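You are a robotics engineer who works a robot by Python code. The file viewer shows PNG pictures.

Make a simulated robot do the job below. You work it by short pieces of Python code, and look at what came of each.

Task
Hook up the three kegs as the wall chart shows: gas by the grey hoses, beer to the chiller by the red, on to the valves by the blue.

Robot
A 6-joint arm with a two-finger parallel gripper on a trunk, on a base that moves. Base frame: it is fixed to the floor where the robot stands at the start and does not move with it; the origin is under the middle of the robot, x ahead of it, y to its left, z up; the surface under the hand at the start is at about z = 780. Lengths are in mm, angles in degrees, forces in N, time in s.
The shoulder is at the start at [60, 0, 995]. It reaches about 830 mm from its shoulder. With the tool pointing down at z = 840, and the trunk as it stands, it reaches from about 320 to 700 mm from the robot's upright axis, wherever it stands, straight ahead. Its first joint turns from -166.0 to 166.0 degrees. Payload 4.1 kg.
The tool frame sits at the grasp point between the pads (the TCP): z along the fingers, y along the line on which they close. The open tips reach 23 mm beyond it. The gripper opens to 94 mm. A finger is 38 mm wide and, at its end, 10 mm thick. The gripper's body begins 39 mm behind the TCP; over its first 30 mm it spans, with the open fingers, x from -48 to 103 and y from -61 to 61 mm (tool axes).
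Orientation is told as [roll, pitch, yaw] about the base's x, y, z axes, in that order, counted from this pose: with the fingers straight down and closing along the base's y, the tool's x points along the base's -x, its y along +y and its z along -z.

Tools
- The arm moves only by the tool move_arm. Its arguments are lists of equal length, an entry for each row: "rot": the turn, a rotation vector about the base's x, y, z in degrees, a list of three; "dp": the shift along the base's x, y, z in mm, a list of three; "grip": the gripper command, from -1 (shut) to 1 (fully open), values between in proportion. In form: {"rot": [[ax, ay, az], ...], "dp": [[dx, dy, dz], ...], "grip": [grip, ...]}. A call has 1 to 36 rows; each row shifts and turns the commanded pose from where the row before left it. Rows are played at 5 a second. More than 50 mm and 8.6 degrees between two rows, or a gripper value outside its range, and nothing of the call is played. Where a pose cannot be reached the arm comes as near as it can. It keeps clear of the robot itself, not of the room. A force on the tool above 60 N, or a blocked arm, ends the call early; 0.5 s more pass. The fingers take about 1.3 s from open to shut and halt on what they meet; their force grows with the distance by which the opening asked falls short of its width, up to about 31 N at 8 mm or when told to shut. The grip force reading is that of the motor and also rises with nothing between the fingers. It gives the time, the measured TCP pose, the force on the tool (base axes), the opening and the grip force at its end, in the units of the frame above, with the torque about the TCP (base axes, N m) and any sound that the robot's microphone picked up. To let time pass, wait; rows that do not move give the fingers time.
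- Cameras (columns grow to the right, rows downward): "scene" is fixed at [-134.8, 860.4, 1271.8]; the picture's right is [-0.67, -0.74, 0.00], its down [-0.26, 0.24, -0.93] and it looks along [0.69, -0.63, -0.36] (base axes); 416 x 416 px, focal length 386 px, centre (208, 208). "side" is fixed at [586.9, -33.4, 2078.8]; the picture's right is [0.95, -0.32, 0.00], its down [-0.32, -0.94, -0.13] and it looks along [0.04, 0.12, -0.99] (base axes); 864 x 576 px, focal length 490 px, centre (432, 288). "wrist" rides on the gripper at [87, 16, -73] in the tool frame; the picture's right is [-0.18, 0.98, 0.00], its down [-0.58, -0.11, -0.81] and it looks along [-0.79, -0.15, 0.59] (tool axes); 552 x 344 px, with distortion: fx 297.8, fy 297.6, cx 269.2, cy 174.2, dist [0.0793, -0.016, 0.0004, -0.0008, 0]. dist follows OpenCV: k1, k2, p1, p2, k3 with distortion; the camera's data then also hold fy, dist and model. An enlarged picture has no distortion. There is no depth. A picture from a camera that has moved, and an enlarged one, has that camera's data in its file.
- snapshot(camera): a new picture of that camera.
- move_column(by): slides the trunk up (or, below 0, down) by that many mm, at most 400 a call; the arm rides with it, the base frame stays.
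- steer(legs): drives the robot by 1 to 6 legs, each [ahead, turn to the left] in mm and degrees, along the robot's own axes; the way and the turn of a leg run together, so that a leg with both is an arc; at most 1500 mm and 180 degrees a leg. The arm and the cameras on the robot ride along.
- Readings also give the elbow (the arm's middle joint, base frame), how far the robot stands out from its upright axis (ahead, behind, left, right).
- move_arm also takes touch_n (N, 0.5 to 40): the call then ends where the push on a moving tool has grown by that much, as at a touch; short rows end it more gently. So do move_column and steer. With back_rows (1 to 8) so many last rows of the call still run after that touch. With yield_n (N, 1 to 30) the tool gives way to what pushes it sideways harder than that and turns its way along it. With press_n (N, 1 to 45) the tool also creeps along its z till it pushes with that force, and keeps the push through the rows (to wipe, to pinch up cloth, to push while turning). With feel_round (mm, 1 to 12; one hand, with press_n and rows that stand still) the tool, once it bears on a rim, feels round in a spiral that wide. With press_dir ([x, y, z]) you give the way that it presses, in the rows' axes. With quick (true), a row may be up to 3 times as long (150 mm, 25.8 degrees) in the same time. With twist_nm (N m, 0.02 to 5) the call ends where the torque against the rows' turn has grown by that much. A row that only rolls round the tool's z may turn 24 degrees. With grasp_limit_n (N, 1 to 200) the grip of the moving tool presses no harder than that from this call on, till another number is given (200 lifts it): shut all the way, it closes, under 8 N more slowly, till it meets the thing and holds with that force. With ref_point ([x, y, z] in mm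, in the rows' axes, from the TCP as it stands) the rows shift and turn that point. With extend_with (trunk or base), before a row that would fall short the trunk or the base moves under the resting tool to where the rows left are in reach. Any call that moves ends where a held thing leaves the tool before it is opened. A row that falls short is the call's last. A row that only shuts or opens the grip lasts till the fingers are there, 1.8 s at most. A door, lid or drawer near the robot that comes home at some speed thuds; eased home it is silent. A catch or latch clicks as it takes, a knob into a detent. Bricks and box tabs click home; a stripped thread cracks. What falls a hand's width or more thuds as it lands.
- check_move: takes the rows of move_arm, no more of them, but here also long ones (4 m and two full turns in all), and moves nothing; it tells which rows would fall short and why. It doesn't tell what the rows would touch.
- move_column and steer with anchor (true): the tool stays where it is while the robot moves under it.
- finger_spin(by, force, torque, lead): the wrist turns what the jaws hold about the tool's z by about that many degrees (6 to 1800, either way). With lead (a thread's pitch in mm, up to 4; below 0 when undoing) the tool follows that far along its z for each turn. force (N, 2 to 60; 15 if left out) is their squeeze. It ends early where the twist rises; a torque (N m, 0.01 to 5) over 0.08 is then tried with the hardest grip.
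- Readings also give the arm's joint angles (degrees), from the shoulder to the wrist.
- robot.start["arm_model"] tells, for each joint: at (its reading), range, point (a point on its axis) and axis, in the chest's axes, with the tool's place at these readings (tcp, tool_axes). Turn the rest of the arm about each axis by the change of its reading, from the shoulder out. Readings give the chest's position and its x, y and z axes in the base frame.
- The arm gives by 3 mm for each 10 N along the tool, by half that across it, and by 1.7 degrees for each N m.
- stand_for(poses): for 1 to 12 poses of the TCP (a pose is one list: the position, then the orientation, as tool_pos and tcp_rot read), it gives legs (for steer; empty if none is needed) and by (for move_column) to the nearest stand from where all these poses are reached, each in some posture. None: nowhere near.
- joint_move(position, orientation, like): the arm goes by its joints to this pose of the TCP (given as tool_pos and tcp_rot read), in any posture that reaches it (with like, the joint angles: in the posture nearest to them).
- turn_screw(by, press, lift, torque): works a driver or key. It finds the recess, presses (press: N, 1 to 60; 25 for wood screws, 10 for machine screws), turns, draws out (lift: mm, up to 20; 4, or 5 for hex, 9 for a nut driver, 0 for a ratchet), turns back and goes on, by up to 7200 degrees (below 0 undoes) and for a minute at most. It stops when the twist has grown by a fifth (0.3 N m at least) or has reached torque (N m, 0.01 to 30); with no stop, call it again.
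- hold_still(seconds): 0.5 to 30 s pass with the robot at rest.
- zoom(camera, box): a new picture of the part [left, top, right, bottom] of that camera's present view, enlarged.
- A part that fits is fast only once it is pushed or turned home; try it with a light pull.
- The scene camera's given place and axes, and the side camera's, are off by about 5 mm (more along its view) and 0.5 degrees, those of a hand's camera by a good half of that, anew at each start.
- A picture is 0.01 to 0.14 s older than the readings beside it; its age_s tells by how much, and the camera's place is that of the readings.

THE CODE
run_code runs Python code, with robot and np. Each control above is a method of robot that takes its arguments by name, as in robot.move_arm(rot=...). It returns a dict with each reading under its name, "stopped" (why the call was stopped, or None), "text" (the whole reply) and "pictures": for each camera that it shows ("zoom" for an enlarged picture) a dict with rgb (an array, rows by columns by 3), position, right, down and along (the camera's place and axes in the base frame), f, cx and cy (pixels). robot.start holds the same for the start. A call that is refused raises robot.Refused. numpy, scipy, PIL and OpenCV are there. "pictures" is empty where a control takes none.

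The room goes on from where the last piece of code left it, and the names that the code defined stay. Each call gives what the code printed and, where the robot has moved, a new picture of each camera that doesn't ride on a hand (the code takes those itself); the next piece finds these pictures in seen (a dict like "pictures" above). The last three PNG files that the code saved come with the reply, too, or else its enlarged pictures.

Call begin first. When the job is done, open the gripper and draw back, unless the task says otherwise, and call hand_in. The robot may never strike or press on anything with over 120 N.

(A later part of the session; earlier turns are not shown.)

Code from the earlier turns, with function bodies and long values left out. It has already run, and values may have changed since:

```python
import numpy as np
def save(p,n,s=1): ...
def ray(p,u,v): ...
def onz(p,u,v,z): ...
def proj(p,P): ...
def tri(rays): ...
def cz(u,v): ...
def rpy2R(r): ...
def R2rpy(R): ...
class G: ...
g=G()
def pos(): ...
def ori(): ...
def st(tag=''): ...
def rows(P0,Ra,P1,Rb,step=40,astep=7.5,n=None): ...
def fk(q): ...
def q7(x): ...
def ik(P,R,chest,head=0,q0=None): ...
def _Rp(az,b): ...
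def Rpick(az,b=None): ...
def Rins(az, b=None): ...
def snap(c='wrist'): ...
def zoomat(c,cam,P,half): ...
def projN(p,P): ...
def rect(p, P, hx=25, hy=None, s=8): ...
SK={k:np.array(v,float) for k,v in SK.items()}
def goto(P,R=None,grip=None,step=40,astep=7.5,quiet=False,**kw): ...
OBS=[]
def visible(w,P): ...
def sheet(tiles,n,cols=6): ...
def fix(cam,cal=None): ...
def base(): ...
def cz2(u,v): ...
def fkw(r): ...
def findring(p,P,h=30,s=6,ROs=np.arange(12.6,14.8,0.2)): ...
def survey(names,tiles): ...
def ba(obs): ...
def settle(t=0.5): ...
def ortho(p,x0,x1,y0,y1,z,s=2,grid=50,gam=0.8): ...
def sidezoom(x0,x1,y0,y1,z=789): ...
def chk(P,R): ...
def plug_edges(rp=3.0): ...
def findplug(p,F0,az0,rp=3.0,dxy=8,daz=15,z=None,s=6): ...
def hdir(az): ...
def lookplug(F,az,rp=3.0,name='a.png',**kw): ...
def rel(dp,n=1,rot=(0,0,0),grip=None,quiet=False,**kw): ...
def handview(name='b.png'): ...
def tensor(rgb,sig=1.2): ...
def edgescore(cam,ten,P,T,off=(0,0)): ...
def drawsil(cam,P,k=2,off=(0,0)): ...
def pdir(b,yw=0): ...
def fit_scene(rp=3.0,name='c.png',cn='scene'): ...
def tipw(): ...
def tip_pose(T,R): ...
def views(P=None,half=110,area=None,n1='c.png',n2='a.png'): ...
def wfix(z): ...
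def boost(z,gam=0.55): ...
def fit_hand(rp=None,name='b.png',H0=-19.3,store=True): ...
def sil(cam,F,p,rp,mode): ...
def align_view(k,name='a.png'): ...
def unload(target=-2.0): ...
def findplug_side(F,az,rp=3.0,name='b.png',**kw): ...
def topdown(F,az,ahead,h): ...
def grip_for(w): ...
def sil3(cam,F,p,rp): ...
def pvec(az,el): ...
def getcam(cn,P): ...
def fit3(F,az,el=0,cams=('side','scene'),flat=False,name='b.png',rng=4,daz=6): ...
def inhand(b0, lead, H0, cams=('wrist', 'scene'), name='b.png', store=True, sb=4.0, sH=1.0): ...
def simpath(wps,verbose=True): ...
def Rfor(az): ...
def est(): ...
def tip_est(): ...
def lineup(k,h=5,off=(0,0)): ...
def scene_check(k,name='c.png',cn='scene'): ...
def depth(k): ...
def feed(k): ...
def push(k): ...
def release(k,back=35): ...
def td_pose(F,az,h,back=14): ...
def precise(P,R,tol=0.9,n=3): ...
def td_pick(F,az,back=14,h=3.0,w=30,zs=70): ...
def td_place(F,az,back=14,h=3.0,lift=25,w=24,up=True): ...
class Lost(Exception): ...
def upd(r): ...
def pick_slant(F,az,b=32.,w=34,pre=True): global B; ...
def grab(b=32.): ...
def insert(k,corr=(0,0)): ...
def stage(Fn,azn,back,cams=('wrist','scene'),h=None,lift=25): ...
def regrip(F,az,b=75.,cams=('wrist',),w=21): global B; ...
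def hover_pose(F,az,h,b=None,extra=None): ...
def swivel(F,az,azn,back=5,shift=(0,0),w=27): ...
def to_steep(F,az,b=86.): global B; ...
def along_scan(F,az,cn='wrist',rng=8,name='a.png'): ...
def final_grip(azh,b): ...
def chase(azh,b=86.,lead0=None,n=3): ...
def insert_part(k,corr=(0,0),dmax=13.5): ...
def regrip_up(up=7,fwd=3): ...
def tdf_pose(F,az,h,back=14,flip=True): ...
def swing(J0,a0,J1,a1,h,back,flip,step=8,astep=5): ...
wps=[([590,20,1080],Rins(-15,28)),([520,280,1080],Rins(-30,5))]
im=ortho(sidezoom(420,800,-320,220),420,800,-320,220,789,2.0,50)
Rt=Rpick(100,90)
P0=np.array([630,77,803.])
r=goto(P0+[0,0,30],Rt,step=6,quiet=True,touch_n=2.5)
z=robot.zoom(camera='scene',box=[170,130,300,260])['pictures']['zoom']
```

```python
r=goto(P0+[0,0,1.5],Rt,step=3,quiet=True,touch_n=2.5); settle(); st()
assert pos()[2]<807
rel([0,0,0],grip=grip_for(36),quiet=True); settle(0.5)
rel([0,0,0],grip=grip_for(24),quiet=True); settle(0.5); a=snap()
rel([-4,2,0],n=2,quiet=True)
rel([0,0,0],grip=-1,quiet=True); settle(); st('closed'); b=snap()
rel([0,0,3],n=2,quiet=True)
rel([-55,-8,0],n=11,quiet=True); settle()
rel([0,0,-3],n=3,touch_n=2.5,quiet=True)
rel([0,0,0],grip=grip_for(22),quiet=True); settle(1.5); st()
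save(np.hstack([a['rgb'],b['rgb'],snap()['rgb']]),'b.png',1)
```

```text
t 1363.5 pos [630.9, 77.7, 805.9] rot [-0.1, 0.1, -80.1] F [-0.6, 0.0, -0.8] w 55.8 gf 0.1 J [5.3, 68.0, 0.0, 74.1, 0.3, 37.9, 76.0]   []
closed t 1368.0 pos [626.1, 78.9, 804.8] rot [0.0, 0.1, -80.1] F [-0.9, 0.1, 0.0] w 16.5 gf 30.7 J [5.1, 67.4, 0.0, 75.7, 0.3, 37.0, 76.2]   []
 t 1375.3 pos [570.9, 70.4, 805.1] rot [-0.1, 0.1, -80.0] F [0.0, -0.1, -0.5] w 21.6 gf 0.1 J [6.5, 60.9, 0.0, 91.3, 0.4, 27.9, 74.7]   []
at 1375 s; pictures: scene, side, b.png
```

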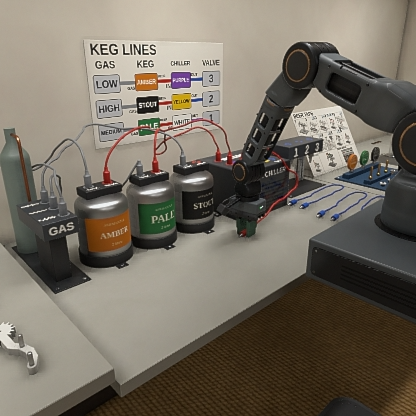

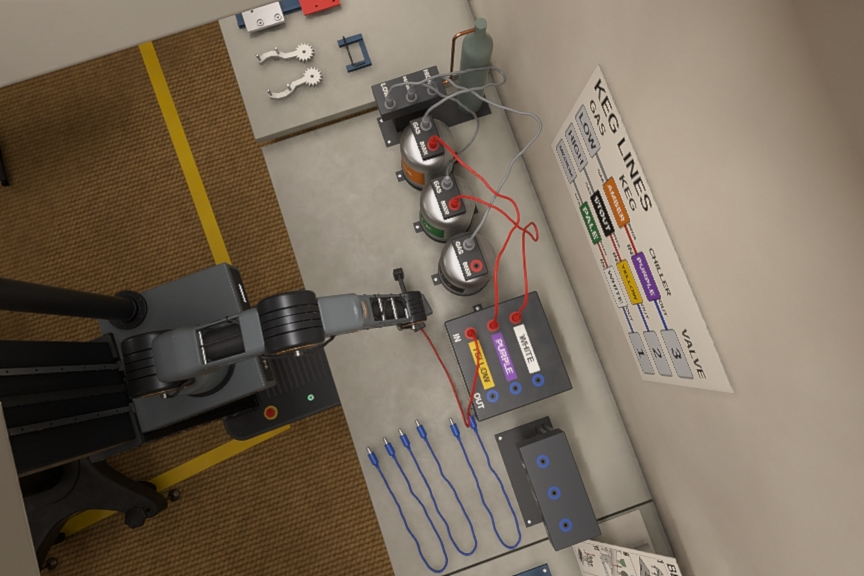

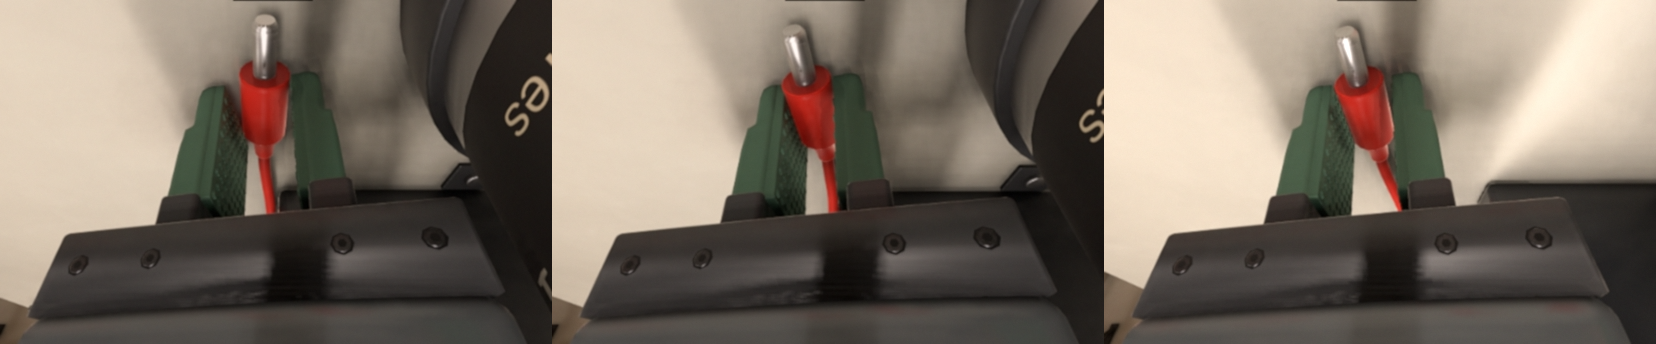

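```python
az=100
Fg=pos()+25*hdir(az); Fg[2]=789
F,_,_=fit3(Fg,az,0,cams=('wrist',),flat=True,rng=4,daz=6,name=None); F=along_scan(F,az,rng=10)
Fn=pos()+((F-pos())@hdir(az))*hdir(az); Fn[2]=789
to_steep(Fn,az); ok=chase(az); st()
if ok:
    final_grip(az,86.); st()
g.pt=pdir(86); g.Ft=23.8*pdir(86)-15.3*np.array([np.cos(np.radians(86)),0,-np.sin(np.radians(86))])
for a in (20,25):
    R=Rfor(a)
    wps=[([575,90,1060],Rpick(100,86)),([590,110,1170],Rins(-30,15)),([620,120,1220],Rins(20,35)),([660,120,1200],Rins(25,65)),(tip_pose(SK['Sb']+[-20,0,130],R)),tip_pose(SK['Sb']+[0,0,25],R),tip_pose(SK['Sb']+[0,0,-19],R)]
    print(simpath(wps))
```

```text
fit3 [567.883  90.192 789.   ] az 101.1 el 0.0 score 0.71
along scan 3.8 0.63
fit3 [566.782  90.817 789.   ] az 101.0 el 0.0 score 0.68
along scan 3.0 0.63
chase 0.0
 t 1376.8 pos [570.6, 70.1, 806.6] rot [0.3, 4.4, -79.9] F [0.8, 0.1, -1.1] w 21.6 gf 0.0 J [8.0, 61.1, 0.0, 90.6, 8.5, 29.5, 66.1]   []
rel t 1378.5 pos [571.4, 70.2, 804.7] rot [0.2, 4.4, -79.9] F [-0.8, -0.2, 0.1] w 21.6 gf 0.1 J [8.0, 61.4, 0.0, 90.4, 8.5, 29.4, 66.1] STOP stopped in row 6: the force on the tool changed by as much as was asked; the commanded pose now lies on the row's line, as far along as the tool got []
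fit3 [567.656  89.574 789.   ] az 101.2 el 0.0 score 0.68
along scan 3.6 0.63
along -0.0 z 804.6
closed t 1380.3 pos [571.4, 70.3, 804.8] rot [0.3, 4.4, -79.9] F [0.6, -0.2, 0.4] w 16.5 gf 31.1 J [8.0, 61.4, 0.0, 90.4, 8.6, 29.4, 66.1]   []
w 16.5
 t 1385.9 pos [570.9, 70.7, 838.9] rot [0.3, 4.4, -79.9] F [0.4, 0.4, 0.1] w 16.5 gf 31.4 J [8.0, 56.0, 0.0, 93.3, 7.9, 31.9, 66.7]   []
  wp [ 575.   90. 1060.] q [ 5.529 29.7    0.    94.492  4.631 56.844 73.501] maxstep 6 err 0.0 min|j6| 36
  wp [ 590.  110. 1170.] q [-1.135 17.899  0.    93.232 -9.665 56.532 37.201] maxstep 6 err 0.0 min|j6| 57
  wp [ 620.  120. 1220.] q [  5.021  12.284   0.     96.646  20.672  40.203 -35.616] maxstep 13 err 0.0 min|j6| 40
  wp [ 660.  120. 1200.] q [   9.554   16.806    0.     106.801   97.98    29.846 -114.51 ] maxstep 24 err 0.0 min|j6| 27
  wp [ 712.195  108.853 1152.1  ] q [   9.469   32.955    0.     103.79   141.897   49.074 -154.936] maxstep 28 err 0.0 min|j6| 37
  wp [ 732.195  108.853 1047.1  ] q [   9.142   49.183    0.      97.053  146.494   56.664 -162.105] maxstep 8 err 0.0 min|j6| 53
  wp [ 732.195  108.853 1003.1  ] q [   9.142   55.558    0.      94.54   147.789   59.908 -164.567] maxstep 3 err 0.0 min|j6| 58
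True
  wp [ 575.   90. 1060.] q [ 5.529 29.7    0.    94.492  4.631 56.844 73.501] maxstep 6 err 0.0 min|j6| 36
  wp [ 590.  110. 1170.] q [-1.135 17.899  0.    93.232 -9.665 56.532 37.201] maxstep 6 err 0.0 min|j6| 57
  wp [ 620.  120. 1220.] q [  5.021  12.284   0.     96.646  20.672  40.203 -35.616] maxstep 13 err 0.0 min|j6| 40
  wp [ 660.  120. 1200.] q [   9.554   16.806    0.     106.801   97.98    29.846 -114.51 ] maxstep 24 err 0.0 min|j6| 27
  wp [ 712.706  107.62  1152.1  ] q [  11.245   34.165    0.     101.631  133.589   51.523 -149.604] maxstep 23 err 0.0 min|j6| 39
  wp [ 732.706  107.62  1047.1  ] q [  10.851   50.208    0.      94.81   138.551   58.001 -157.656] maxstep 8 err 0.0 min|j6| 55
  wp [ 732.706  107.62  1003.1  ] q [  10.851   56.506    0.      92.282  140.004   60.86  -160.513] maxstep 3 err 0.0 min|j6| 59
True
at 1386 s; pictures: scene, side, a.png, c.png
```

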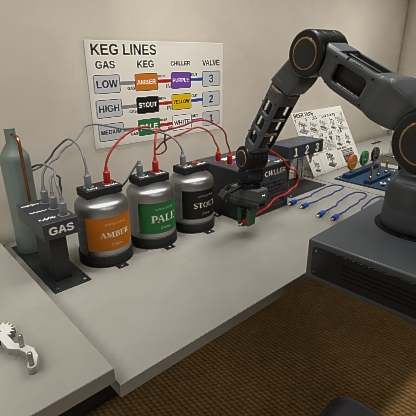

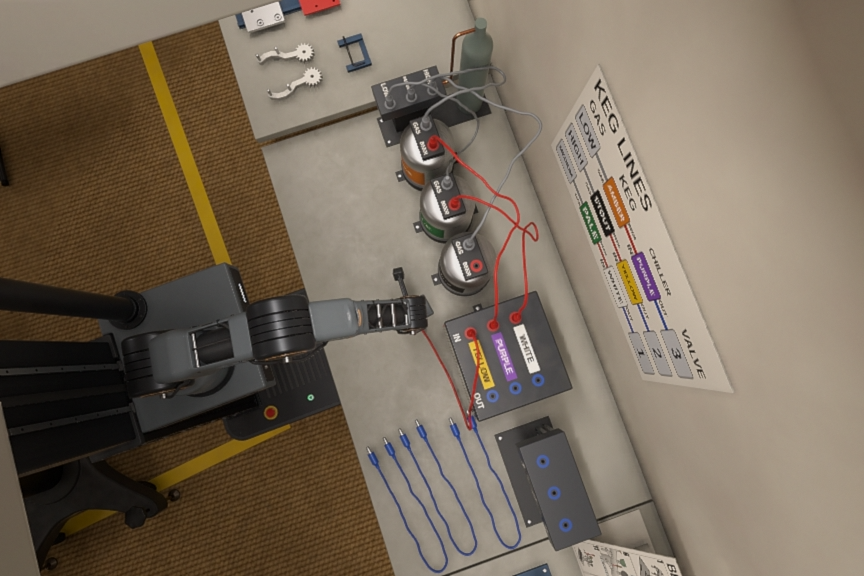

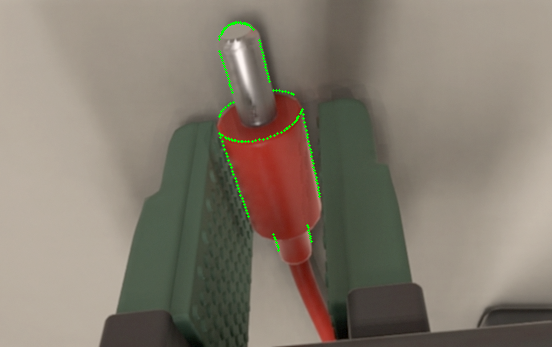

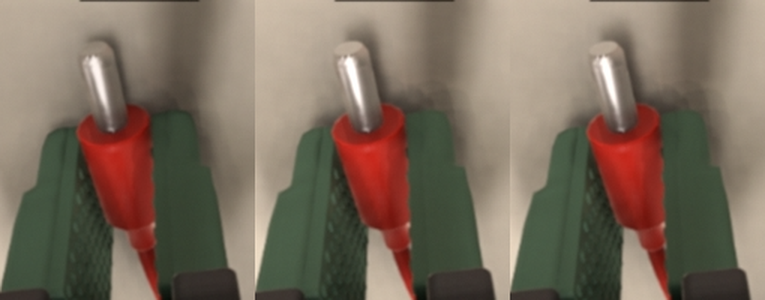

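```python
R=Rfor(22)
wps=[([570,110,1060],Rpick(100,86)),([590,200,1190],Rins(-25,15)),([660,260,1260],Rins(25,35)),([720,200,1270],Rins(30,65))]
print(simpath(wps))
r=goto(*wps[0],step=12,touch_n=2.5,quiet=True); assert not r['stopped']
r=goto(*wps[1],step=15,astep=5,quiet=True)
r=goto(*wps[2],step=12,astep=4,quiet=True); settle(); st()
save(snap('side'),'a.png',1.5)
r=goto(*wps[3],step=10,astep=3,quiet=True); settle(); st()
save(snap('scene'),'b.png',2)
```

```text
wp [ 570.  110. 1060.] q [ 3.184 28.736  0.    96.051  4.715 56.093 75.754] maxstep 6 err 0.0 min|j6| 35
  wp [ 590.  200. 1190.] q [-11.779  18.934   0.     88.308 -10.562  61.298  42.531] maxstep 6 err 0.0 min|j6| 57
  wp [ 660.  260. 1260.] q [-10.988  21.483   0.     77.175   9.638  47.369 -16.784] maxstep 10 err 0.0 min|j6| 47
  wp [ 720.  200. 1270.] q [  0.577  23.262   0.     84.863  70.57   27.739 -81.449] maxstep 22 err 0.0 min|j6| 28
True
 t 1402.0 pos [659.7, 258.4, 1259.8] rot [0.2, -34.4, 24.6] F [0.4, -0.4, 0.3] w 16.5 gf 30.9 J [-10.9, 21.7, 0.0, 76.9, 9.3, 47.9, -16.3]   []
 t 1405.2 pos [721.1, 202.2, 1270.1] rot [-0.3, -65.4, 30.0] F [-0.1, 0.0, -0.7] w 16.5 gf 30.8 J [0.4, 23.2, 0.0, 85.2, 71.9, 27.0, -82.6]   []
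at 1405 s; pictures: scene, side, a.png, b.png
```

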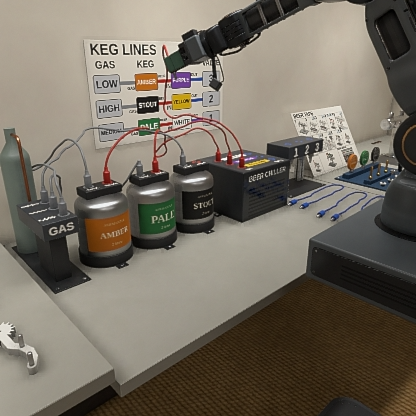

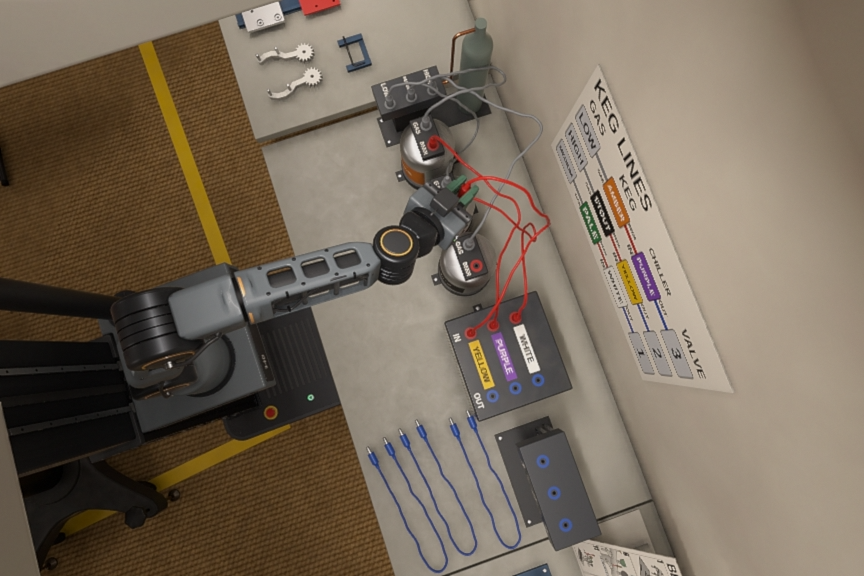

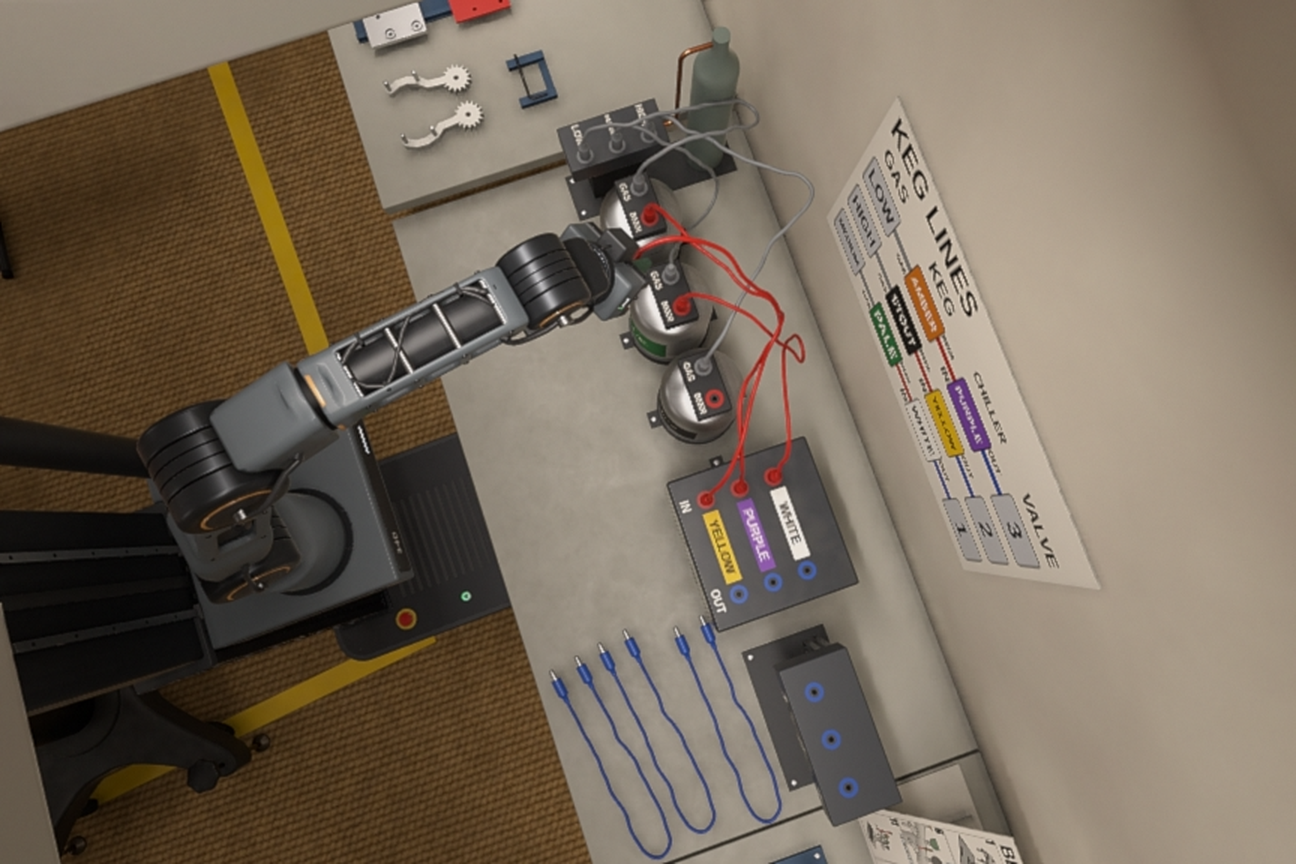

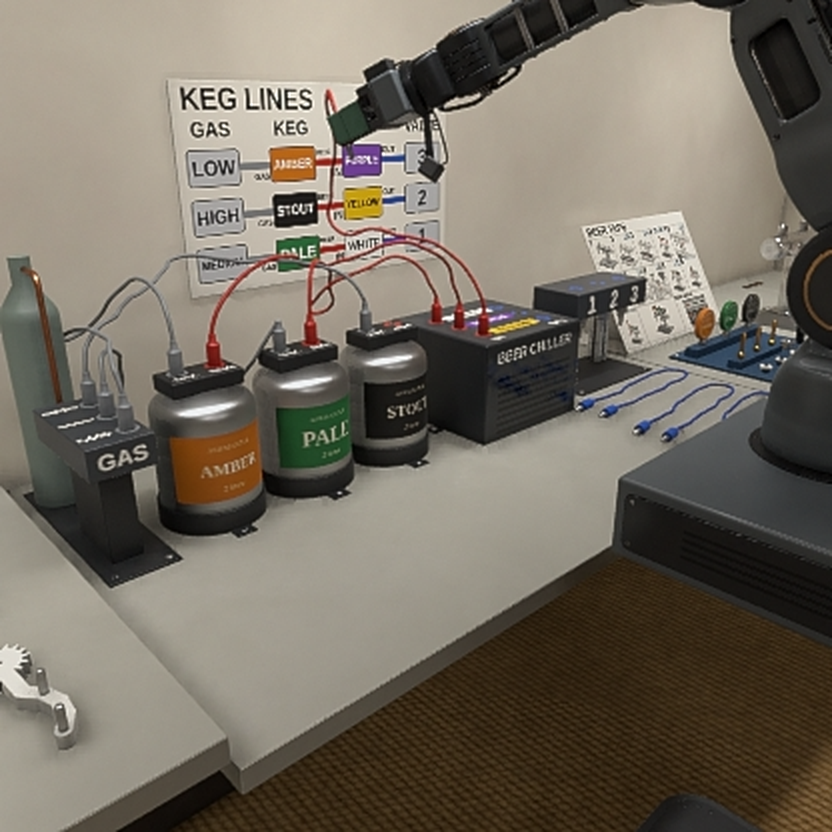

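```python
wps=[tip_pose(SK['Sb']+[-25,10,170],R),tip_pose(SK['Sb']+[-20,0,80],R),tip_pose(SK['Sb']+[0,0,42],R)]
print(simpath(wps))
r=goto(*wps[0],step=10,astep=3,quiet=True)
for w in wps[1:]:
    r=goto(*w,step=8,astep=3,touch_n=3,quiet=True); assert not r['stopped']
settle(); st()
x=inhand(86,23.8,-15.3)
p=g.pt; print('margin',g.Ft@p-(19*p[0]+23*p[2]))
save(getcam('side',SK['Sb']+[0,0,10])['rgb'],'c.png',1.2)
```

```text
wp [ 707.387  118.354 1192.1  ] q [   9.046   28.014    0.     103.648  136.98    45.944 -149.289] maxstep 44 err 0.0 min|j6| 31
  wp [ 712.387  108.354 1102.1  ] q [  10.199   39.669    0.     102.892  141.55    54.735 -157.748] maxstep 6 err 0.0 min|j6| 50
  wp [ 732.387  108.354 1064.1  ] q [   9.843   47.218    0.      96.903  142.617   55.835 -159.119] maxstep 4 err 0.0 min|j6| 55
False
 t 1415.3 pos [731.8, 107.9, 1063.4] rot [2.0, -86.2, 20.0] F [-0.7, 0.4, -0.1] w 16.5 gf 31.3 J [10.0, 47.5, 0.0, 96.7, 142.5, 56.2, -159.0]   []
inhand [23.79, 0.04, -15.51, 86.21, -0.73, -1.33, -1.71] 0.68 tip_t [40.915 -0.421 18.27 ]
margin 3.2588565470170465
at 1415 s; pictures: scene, side, b.png, c.png
```

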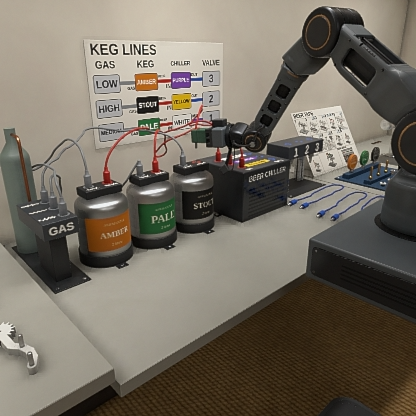

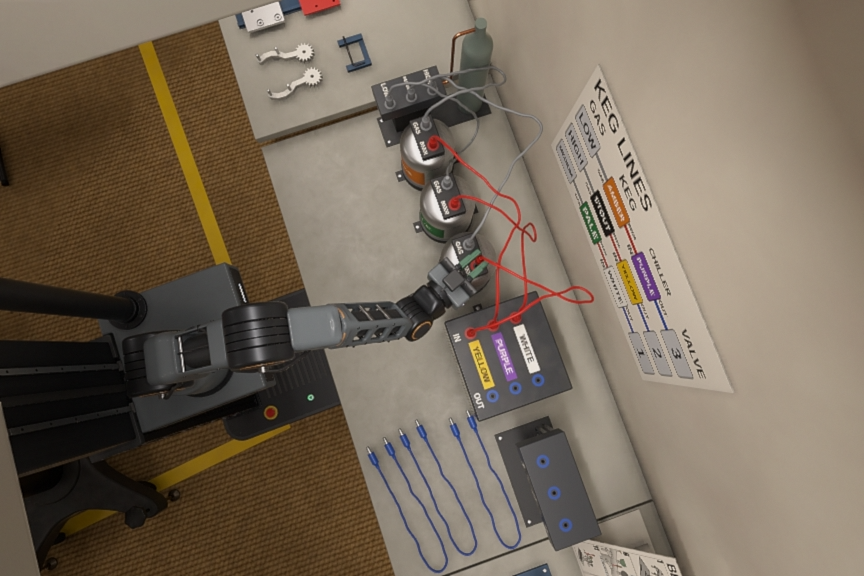

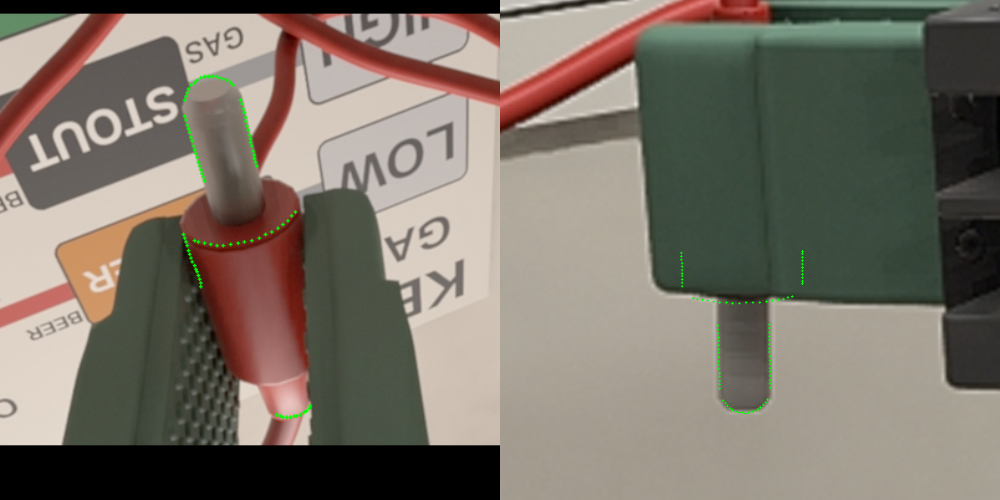

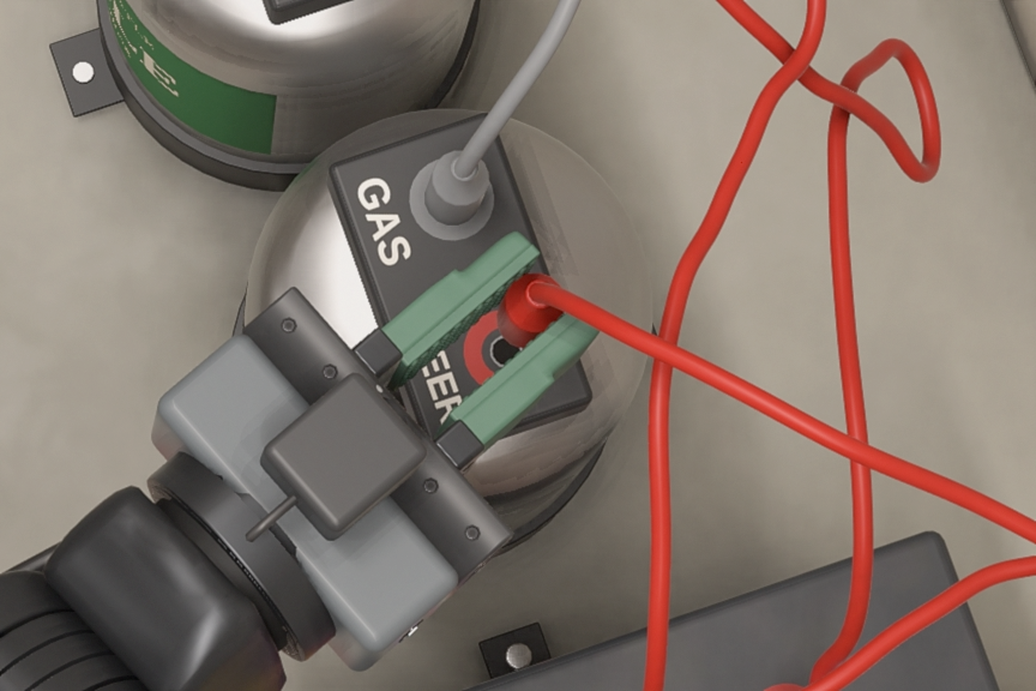

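```python
R=Rfor(21)
r=goto(*tip_pose(SK['Sb']+[0,0,14],R),step=6,astep=2,touch_n=3,quiet=True); settle()
lineup('Sb'); e=scene_check('Sb'); st()
```

```text
lineup err [ 0.617  1.476 -7.767]
  lineup err [-0.777 -0.246  0.088]
  lineup err [ 0.125 -1.009 -2.228]
  lineup err [0.174 0.196 1.474]
scene: socket minus tip (right,down) mm [0.42  1.608] ring 0.54 pin 0.85
 t 1421.3 pos [732.8, 108.7, 1026.8] rot [7.0, -86.0, 14.2] F [-0.2, -0.1, -0.5] w 16.5 gf 31.1 J [9.6, 52.5, 0.0, 95.4, 145.3, 58.5, -161.8]   []
at 1421 s; pictures: scene, side, c.png
```

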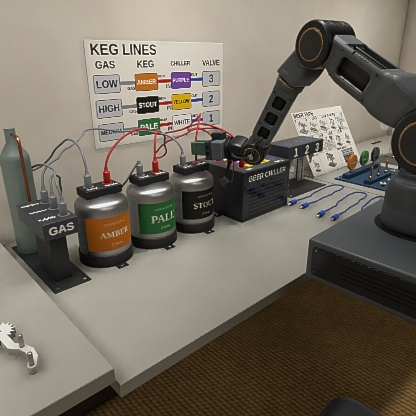

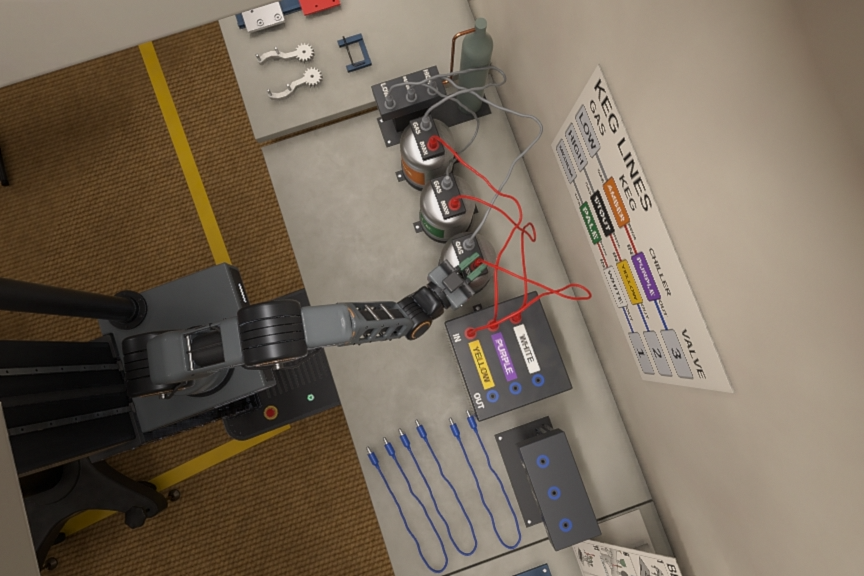

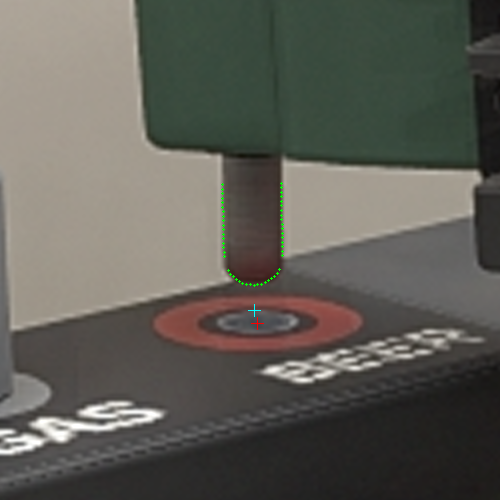

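```python
ok=insert('Sb',(-0.4,-0.1))
if ok: release('Sb')
save(getcam('scene',SK['Sb']+[0,0,10])['rgb'],'b.png',1.5)
```

```text
entry 2.0 [-0.5, 0.1, -0.2]
   d 5.0 [-1.0, -0.3, -0.2];   d 6.5 [0.3, 0.2, 1.3];   d 7.6 [0.6, 0.1, 3.2];   d 10.0 [-3.2, 0.7, 2.9];   d 11.1 [-0.3, 1.1, 3.5];   d 13.4 [-0.6, -0.2, 4.2];   d 14.2 [-0.7, 0.0, 5.9];   d 14.8 [-0.3, 0.5, 7.7];   d 16.1 [-0.7, 1.0, 11.2];   d 16.4 [-1.5, 0.1, 12.9];   d 16.0 [-1.1, 0.7, 13.8];  !! heard: snap
   d 20.7 [-0.6, 0.2, 9.7];   d 20.8 [-3.1, 0.5, 12.3];   d 20.7 [-1.6, 1.7, 13.3];
snap True depth 20.7
pull [-0.2, 0.2, -3.1] tip [746.978 113.538 959.18 ]
depth under pull 21.0
released t 1447.9 pos [687.0, 92.3, 1020.9] rot [12.1, -86.1, 9.0] F [-0.1, -0.9, -0.2] w 31.7 gf 0.1 J [12.6, 49.0, 0.0, 105.4, 144.0, 64.8, -164.4]   []
at 1448 s; pictures: scene, side, b.png
```

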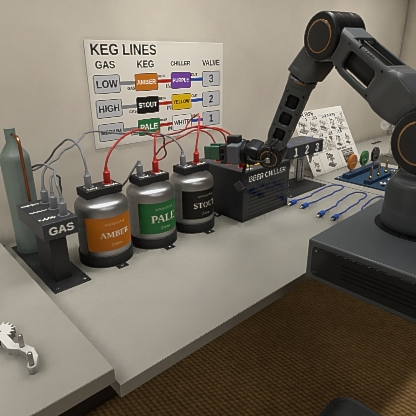

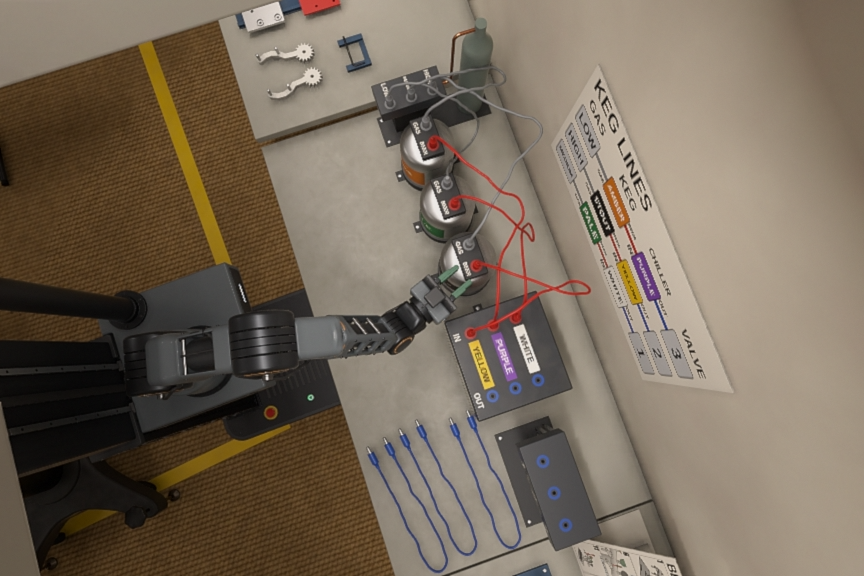

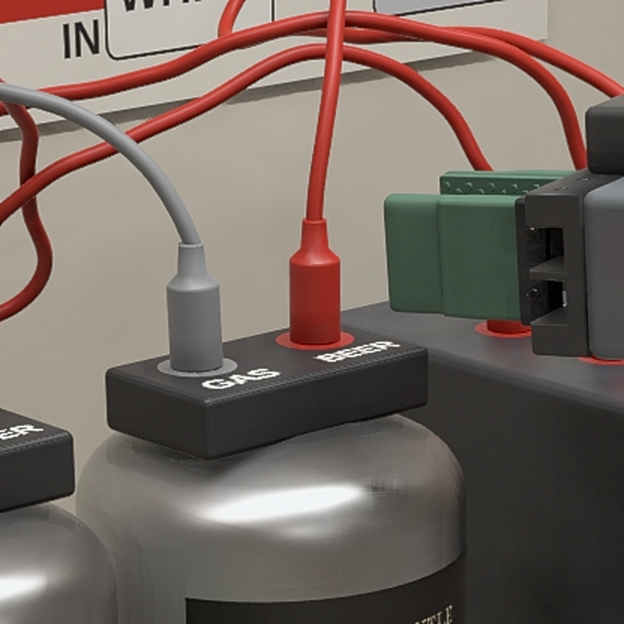

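```python
wps=[([630,80,1070],Rins(25,86)),([580,80,1170],Rins(35,65)),([520,90,1230],Rins(30,30)),([425,115,1250],Rins(0,0.01))]
print(simpath(wps))
for w in wps: goto(*w,step=25,astep=4,quiet=True)
settle(); st()
print(g.r['stands out'],base())
r=robot.steer(legs=[[-75,0]]); upd(r); print(r['stopped'],base(),r['stands out'])
```

```text
wp [ 630.   80. 1070.] q [  17.265   36.654    0.     118.158  135.225   67.346 -162.531] maxstep 7 err 0.0 min|j6| 66
  wp [ 580.   80. 1170.] q [  20.694   11.939    0.     119.555   92.786   47.294 -124.383] maxstep 18 err 0.0 min|j6| 47
  wp [ 520.   90. 1230.] q [ 12.159  -1.956   0.    110.51   24.905  50.513 -52.997] maxstep 20 err 0.0 min|j6| 41
  wp [ 425.  115. 1250.] q [  0.92   -7.611   0.    108.851  -0.005  78.736   0.68 ] maxstep 14 err 0.0 min|j6| 54
True
 t 1456.5 pos [424.0, 113.3, 1250.0] rot [0.1, 0.1, -0.2] F [0.3, 0.9, 0.2] w 31.7 gf 0.0 J [1.3, -7.6, 0.0, 109.0, 0.1, 78.7, 0.5]   []
[440.0, 259.0, 275.0, 268.0] [34.8, 108.9, 1.6]
None [-38.6, 102.8, 1.6] [442.0, 259.0, 275.0, 268.0]
at 1458 s; pictures: scene, side
```

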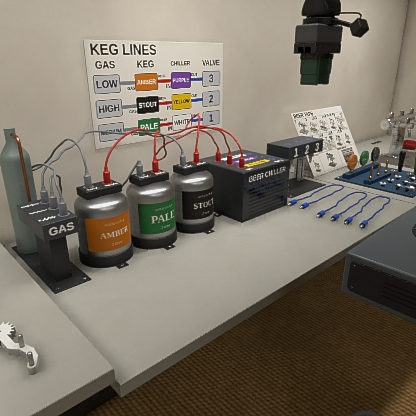

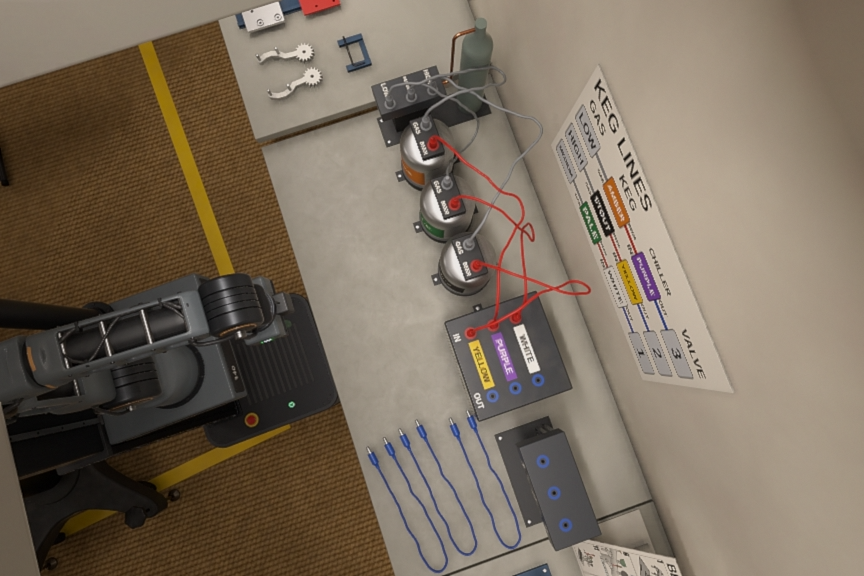

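```python
r=robot.steer(legs=[[0,-91.6],[305,0],[0,90]]); upd(r); print(r['stopped'],base(),r['stands out']); st()
```

```text
None [-42.4, -194.0, 1.5] [440.0, 258.0, 276.0, 268.0]
 t 1467.3 pos [350.7, -194.4, 1247.3] rot [0.1, 0.1, -0.2] F [0.9, -0.1, 0.1] w 31.7 gf 0.1 J [1.3, -7.6, 0.0, 109.1, 0.1, 78.6, 0.5]   []
at 1467 s; pictures: scene, side
```

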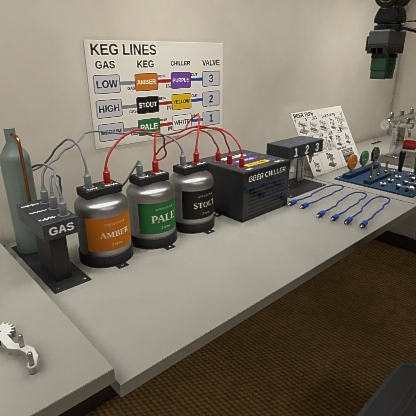

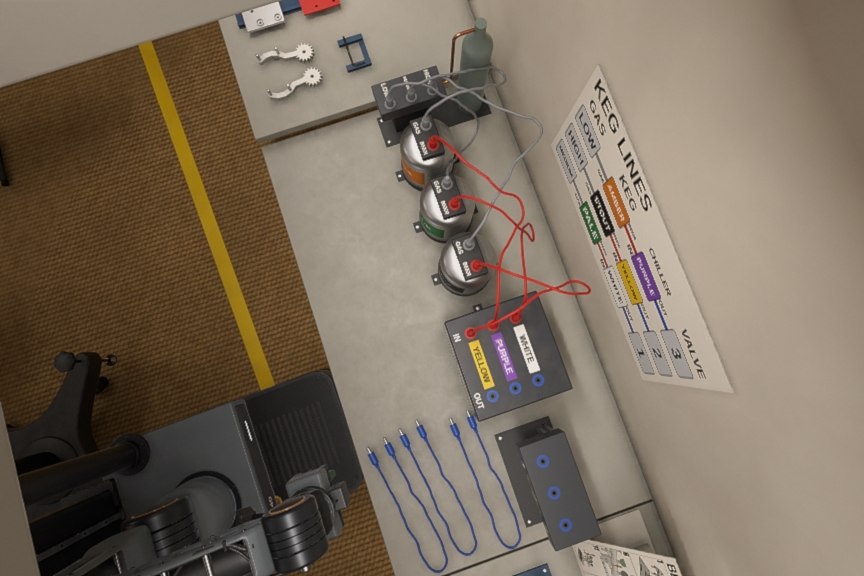

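```python
r=robot.steer(legs=[[72,0]]); upd(r); print(r['stopped'],base(),r['stands out']); st()
print({k:SK[k] for k in ('V1','V2','V3','Wo','Po','Yo')}, len(OBS))
```

```text
None [27.8, -193.9, 1.8] [441.0, 262.0, 275.0, 268.0]
 t 1468.6 pos [422.6, -190.1, 1248.4] rot [0.1, 0.2, -0.2] F [1.5, -0.3, 0.1] w 31.7 gf 0.0 J [1.3, -7.6, 0.0, 109.1, 0.1, 78.6, 0.5]   []
{'V1': array([ 736.978, -335.391,  974.55 ]), 'V2': array([ 737.434, -404.096,  974.28 ]), 'V3': array([ 738.5, -474. ,  977. ]), 'Wo': array([ 796.44 , -176.001,  950.   ]), 'Po': array([ 741.456, -176.024,  950.   ]), 'Yo': array([ 686.435, -176.023,  950.   ])} 53
at 1469 s; pictures: scene, side
```

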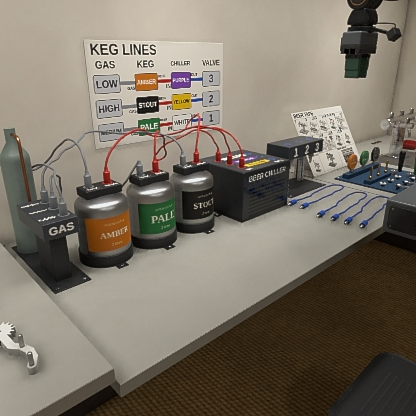

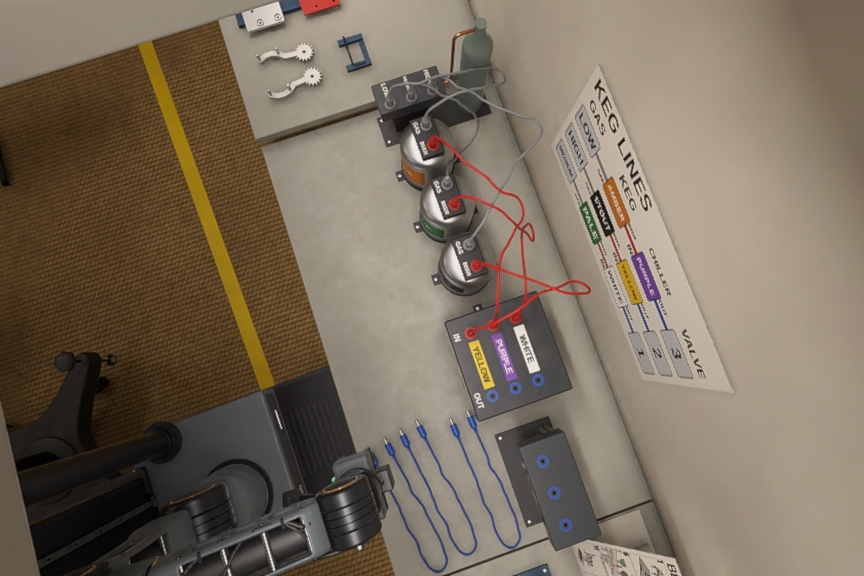

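```python
views_=[([690,-230,1050],0,10),([700,-335,1050],0,8),([715,-310,1050],-50,10),([715,-385,1050],-50,10),([700,-410,1050],0,8),([700,-470,1055],0,12),([705,-440,1055],45,10),([705,-375,1050],45,10),([700,-250,1040],40,10)]
print(simpath([(P,Rins(a,b)) for P,a,b in views_]))
tiles=[]
goto([600,-220,1150],Rins(0,5),step=30,quiet=True,grip=1)
for P,a,b in views_:
    goto(P,Rins(a,b),step=25,quiet=True); settle(0.8)
    print(P,a); survey(['V1','V2','V3','Wo','Po','Yo'],tiles)
sheet(tiles,'a.png')
cal,out=ba(OBS)
```

```text
wp [ 690. -230. 1050.] q [ 5.415 46.148  0.    68.828  0.758 55.032 -3.996] maxstep 9 err 0.0 min|j6| 55
  wp [ 700. -335. 1050.] q [ 15.333  53.402   0.     55.574   2.084  63.242 -14.345] maxstep 8 err 0.0 min|j6| 59
  wp [ 715. -310. 1050.] q [10.478 56.261  0.    50.503 -7.225 65.848 43.854] maxstep 10 err 0.0 min|j6| 62
  wp [ 715. -385. 1050.] q [17.254 61.473  0.    40.842 -6.039 69.51  36.256] maxstep 6 err 0.0 min|j6| 67
  wp [ 700. -410. 1050.] q [ 22.039  59.943   0.     43.526   2.95   69.028 -21.116] maxstep 10 err 0.0 min|j6| 67
  wp [ 700. -470. 1055.] q [ 27.494  64.929   0.     33.719   5.48   70.575 -27.031] maxstep 6 err 0.0 min|j6| 69
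  wp [ 705. -440. 1055.] q [ 26.073  75.868   0.     12.751   9.359  87.277 -69.34 ] maxstep 9 err 2.9 min|j6| 72
  wp [ 705. -375. 1050.] q [ 20.652  61.082   0.     41.573   9.371  73.101 -66.25 ] maxstep 19 err 0.0 min|j6| 73
  wp [ 700. -250. 1040.] q [  9.154  51.45    0.     61.051   8.396  60.934 -51.018] maxstep 9 err 0.0 min|j6| 61
False
[690, -230, 1050] 0
   V2 [ 737.451 -405.45   974.28 ] 0.87 272 13.2
   Wo [ 797.099 -175.628  950.   ] 0.9 260 13.6
   Po [ 741.91  -175.648  950.   ] 0.9 219 13.6
[700, -335, 1050] 0
   V1 [ 736.476 -340.697  974.55 ] 0.89 190 13.0
   V2 [ 736.921 -408.799  974.28 ] 0.88 208 13.2
   V3 [ 734.391 -473.803  977.   ] 0.9 244 12.8
   Wo [ 795.475 -176.403  950.   ] 0.89 289 13.4
[715, -310, 1050] -50
   V1 [ 738.647 -337.455  974.55 ] 0.9 185 13.0
   V2 [ 738.904 -405.653  974.28 ] 0.87 233 13.0
   V3 [ 737.56 -468.59  977.  ] 0.86 290 12.8
[715, -385, 1050] -50
   V2 [ 738.788 -408.076  974.28 ] 0.9 182 13.0
   V3 [ 737.323 -472.467  977.   ] 0.88 228 12.8
[700, -410, 1050] 0
   V1 [ 736.392 -342.071  974.55 ] 0.65 197 13.0
   V2 [ 736.82  -409.772  974.28 ] 0.89 189 13.0
   V3 [ 734.257 -476.     977.   ] 0.9 205 12.8
[700, -470, 1055] 0
   V2 [ 736.441 -412.39   974.28 ] 0.88 199 13.2
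   V3 [ 733.726 -479.929  977.   ] 0.89 192 12.8
  !! out of reach, approached as far as the arm can: row 7 (row 7: the arm is stretched; short by 2.0 mm and 3.0 degrees)
[705, -440, 1055] 45
   V1 [ 737.152 -346.358  974.55 ] 0.89 240 13.0
   V2 [ 737.365 -413.804  974.28 ] 0.89 201 13.0
   V3 [ 734.941 -481.848  977.   ] 0.89 179 12.8
[705, -375, 1050] 45
   V1 [ 737.653 -343.118  974.55 ] 0.89 197 13.0
   V2 [ 737.816 -410.816  974.28 ] 0.88 174 13.0
   Yo [ 686.532 -174.758  950.   ] 0.86 306 13.6
[700, -250, 1040] 40
   V1 [ 736.004 -339.533  974.55 ] 0.7 174 12.8
   Wo [ 795.656 -176.353  950.   ] 0.88 264 13.4
   Po [ 740.73  -176.397  950.   ] 0.89 230 13.4
   Yo [ 685.831 -176.453  950.   ] 0.89 204 13.4
cal [1.17, 1.68, -1.37, 0.05, -0.07, 0.07] sd [0.45, 1.38, 0.71, 0.07, 0.08, 0.05] rms mm 0.017573162926505567 view rms [0.37, 0.36, 0.23, 0.03, 0.03, 0.03]
Ab [747.513 418.088 979.564] [0.695 0.514 1.573] 3
Ag [747.437 470.344 979.588] [0.793 0.525 1.562] 3
HIGH [796.378 564.638 949.635] [1.097 0.687 1.662] 2
LOW [686.021 564.297 949.846] [ 6.28  11.225 15.364] 1
MED [741.34  564.659 949.469] [0.84  0.667 1.631] 3
Pb [747.077 265.791 979.906] [0.553 0.511 1.557] 3
Pg [746.983 318.029 980.004] [0.558 0.533 1.58 ] 3
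Pi [741.063 -26.115 950.144] [0.526 0.454 1.592] 5
Po [ 741.127 -176.029  950.104] [0.433 0.412 1.576] 6
Sb [746.419 114.056 980.429] [0.577 0.526 1.617] 3
Sg [746.553 165.785 980.285] [0.525 0.508 1.599] 4
V1 [ 740.96  -340.974  970.269] [0.394 0.405 1.552] 7
V2 [ 740.941 -410.884  970.316] [0.448 0.419 1.559] 9
V3 [ 740.994 -480.941  970.247] [0.546 0.514 1.576] 6
Wi [796.096 -26.14  950.071] [0.577 0.478 1.584] 5
Wo [ 796.083 -176.052  950.124] [0.489 0.437 1.579] 7
Yi [686.055 -26.085 950.195] [0.549 0.446 1.609] 3
Yo [ 686.141 -176.008  950.061] [0.401 0.404 1.576] 7
at 1491 s; pictures: scene, side, a.png
```

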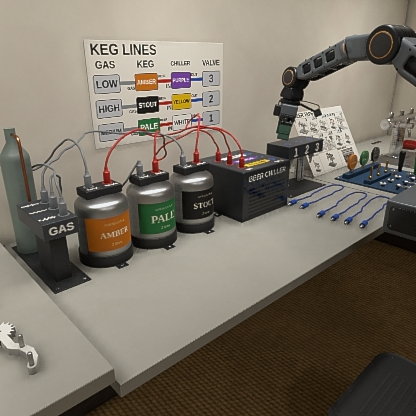

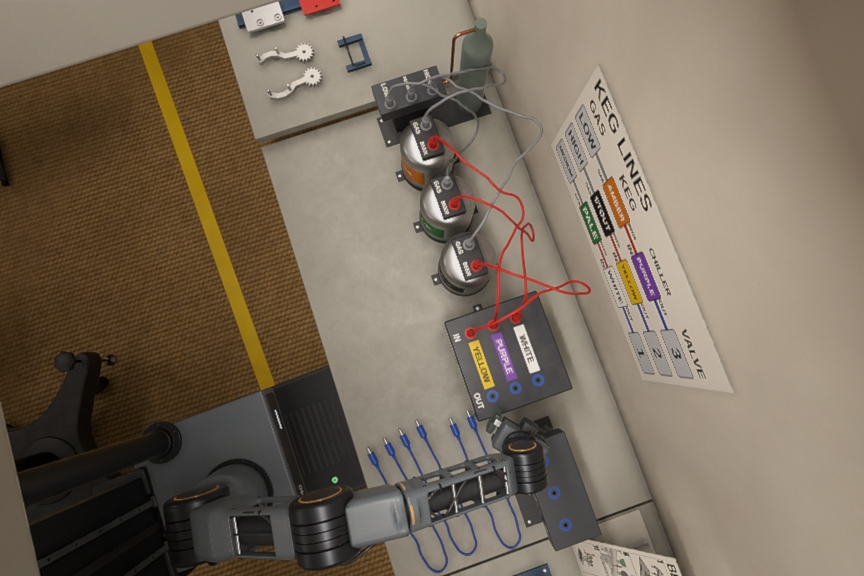

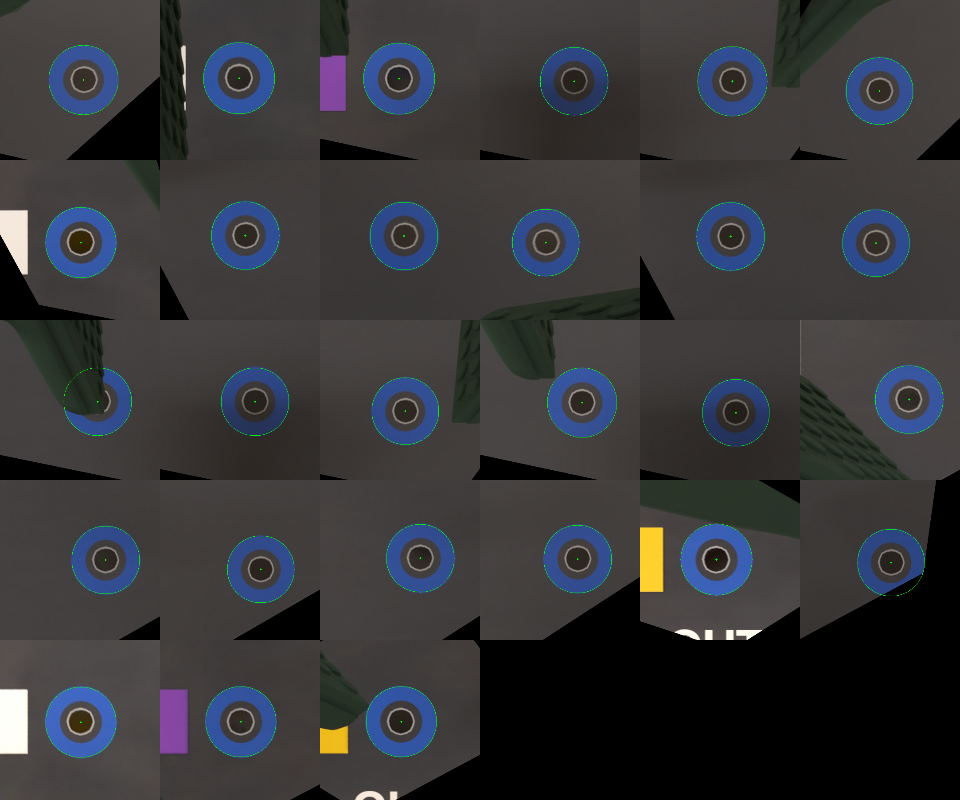

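```python
SK['V1']=np.array([741.,-341,970]);SK['V2']=np.array([741.,-410.9,970]);SK['V3']=np.array([741.,-480.9,970])
SK['Wo']=np.array([796.1,-176.05,950]);SK['Po']=np.array([741.1,-176.,950]);SK['Yo']=np.array([686.1,-176.,950])
goto([580,-150,1100],Rins(10,10),step=30,quiet=True,grip=grip_for(32))
goto([480,80,1100],Rins(20,5),step=30,quiet=True); settle()
im=ortho(sidezoom(300,850,-620,-100),300,850,-620,-100,789,1.9,50); save(im,'a.png')
im=ortho(sidezoom(620,900,-620,-100),620,900,-620,-100,970,1.9,50); save(im,'b.png')
z=robot.zoom(camera='scene',box=[255,110,415,240])['pictures']['zoom']; save(z['rgb'],'c.png',2.2)
```

```text
at 1495 s; pictures: scene, side, a.png, b.png, c.png
```

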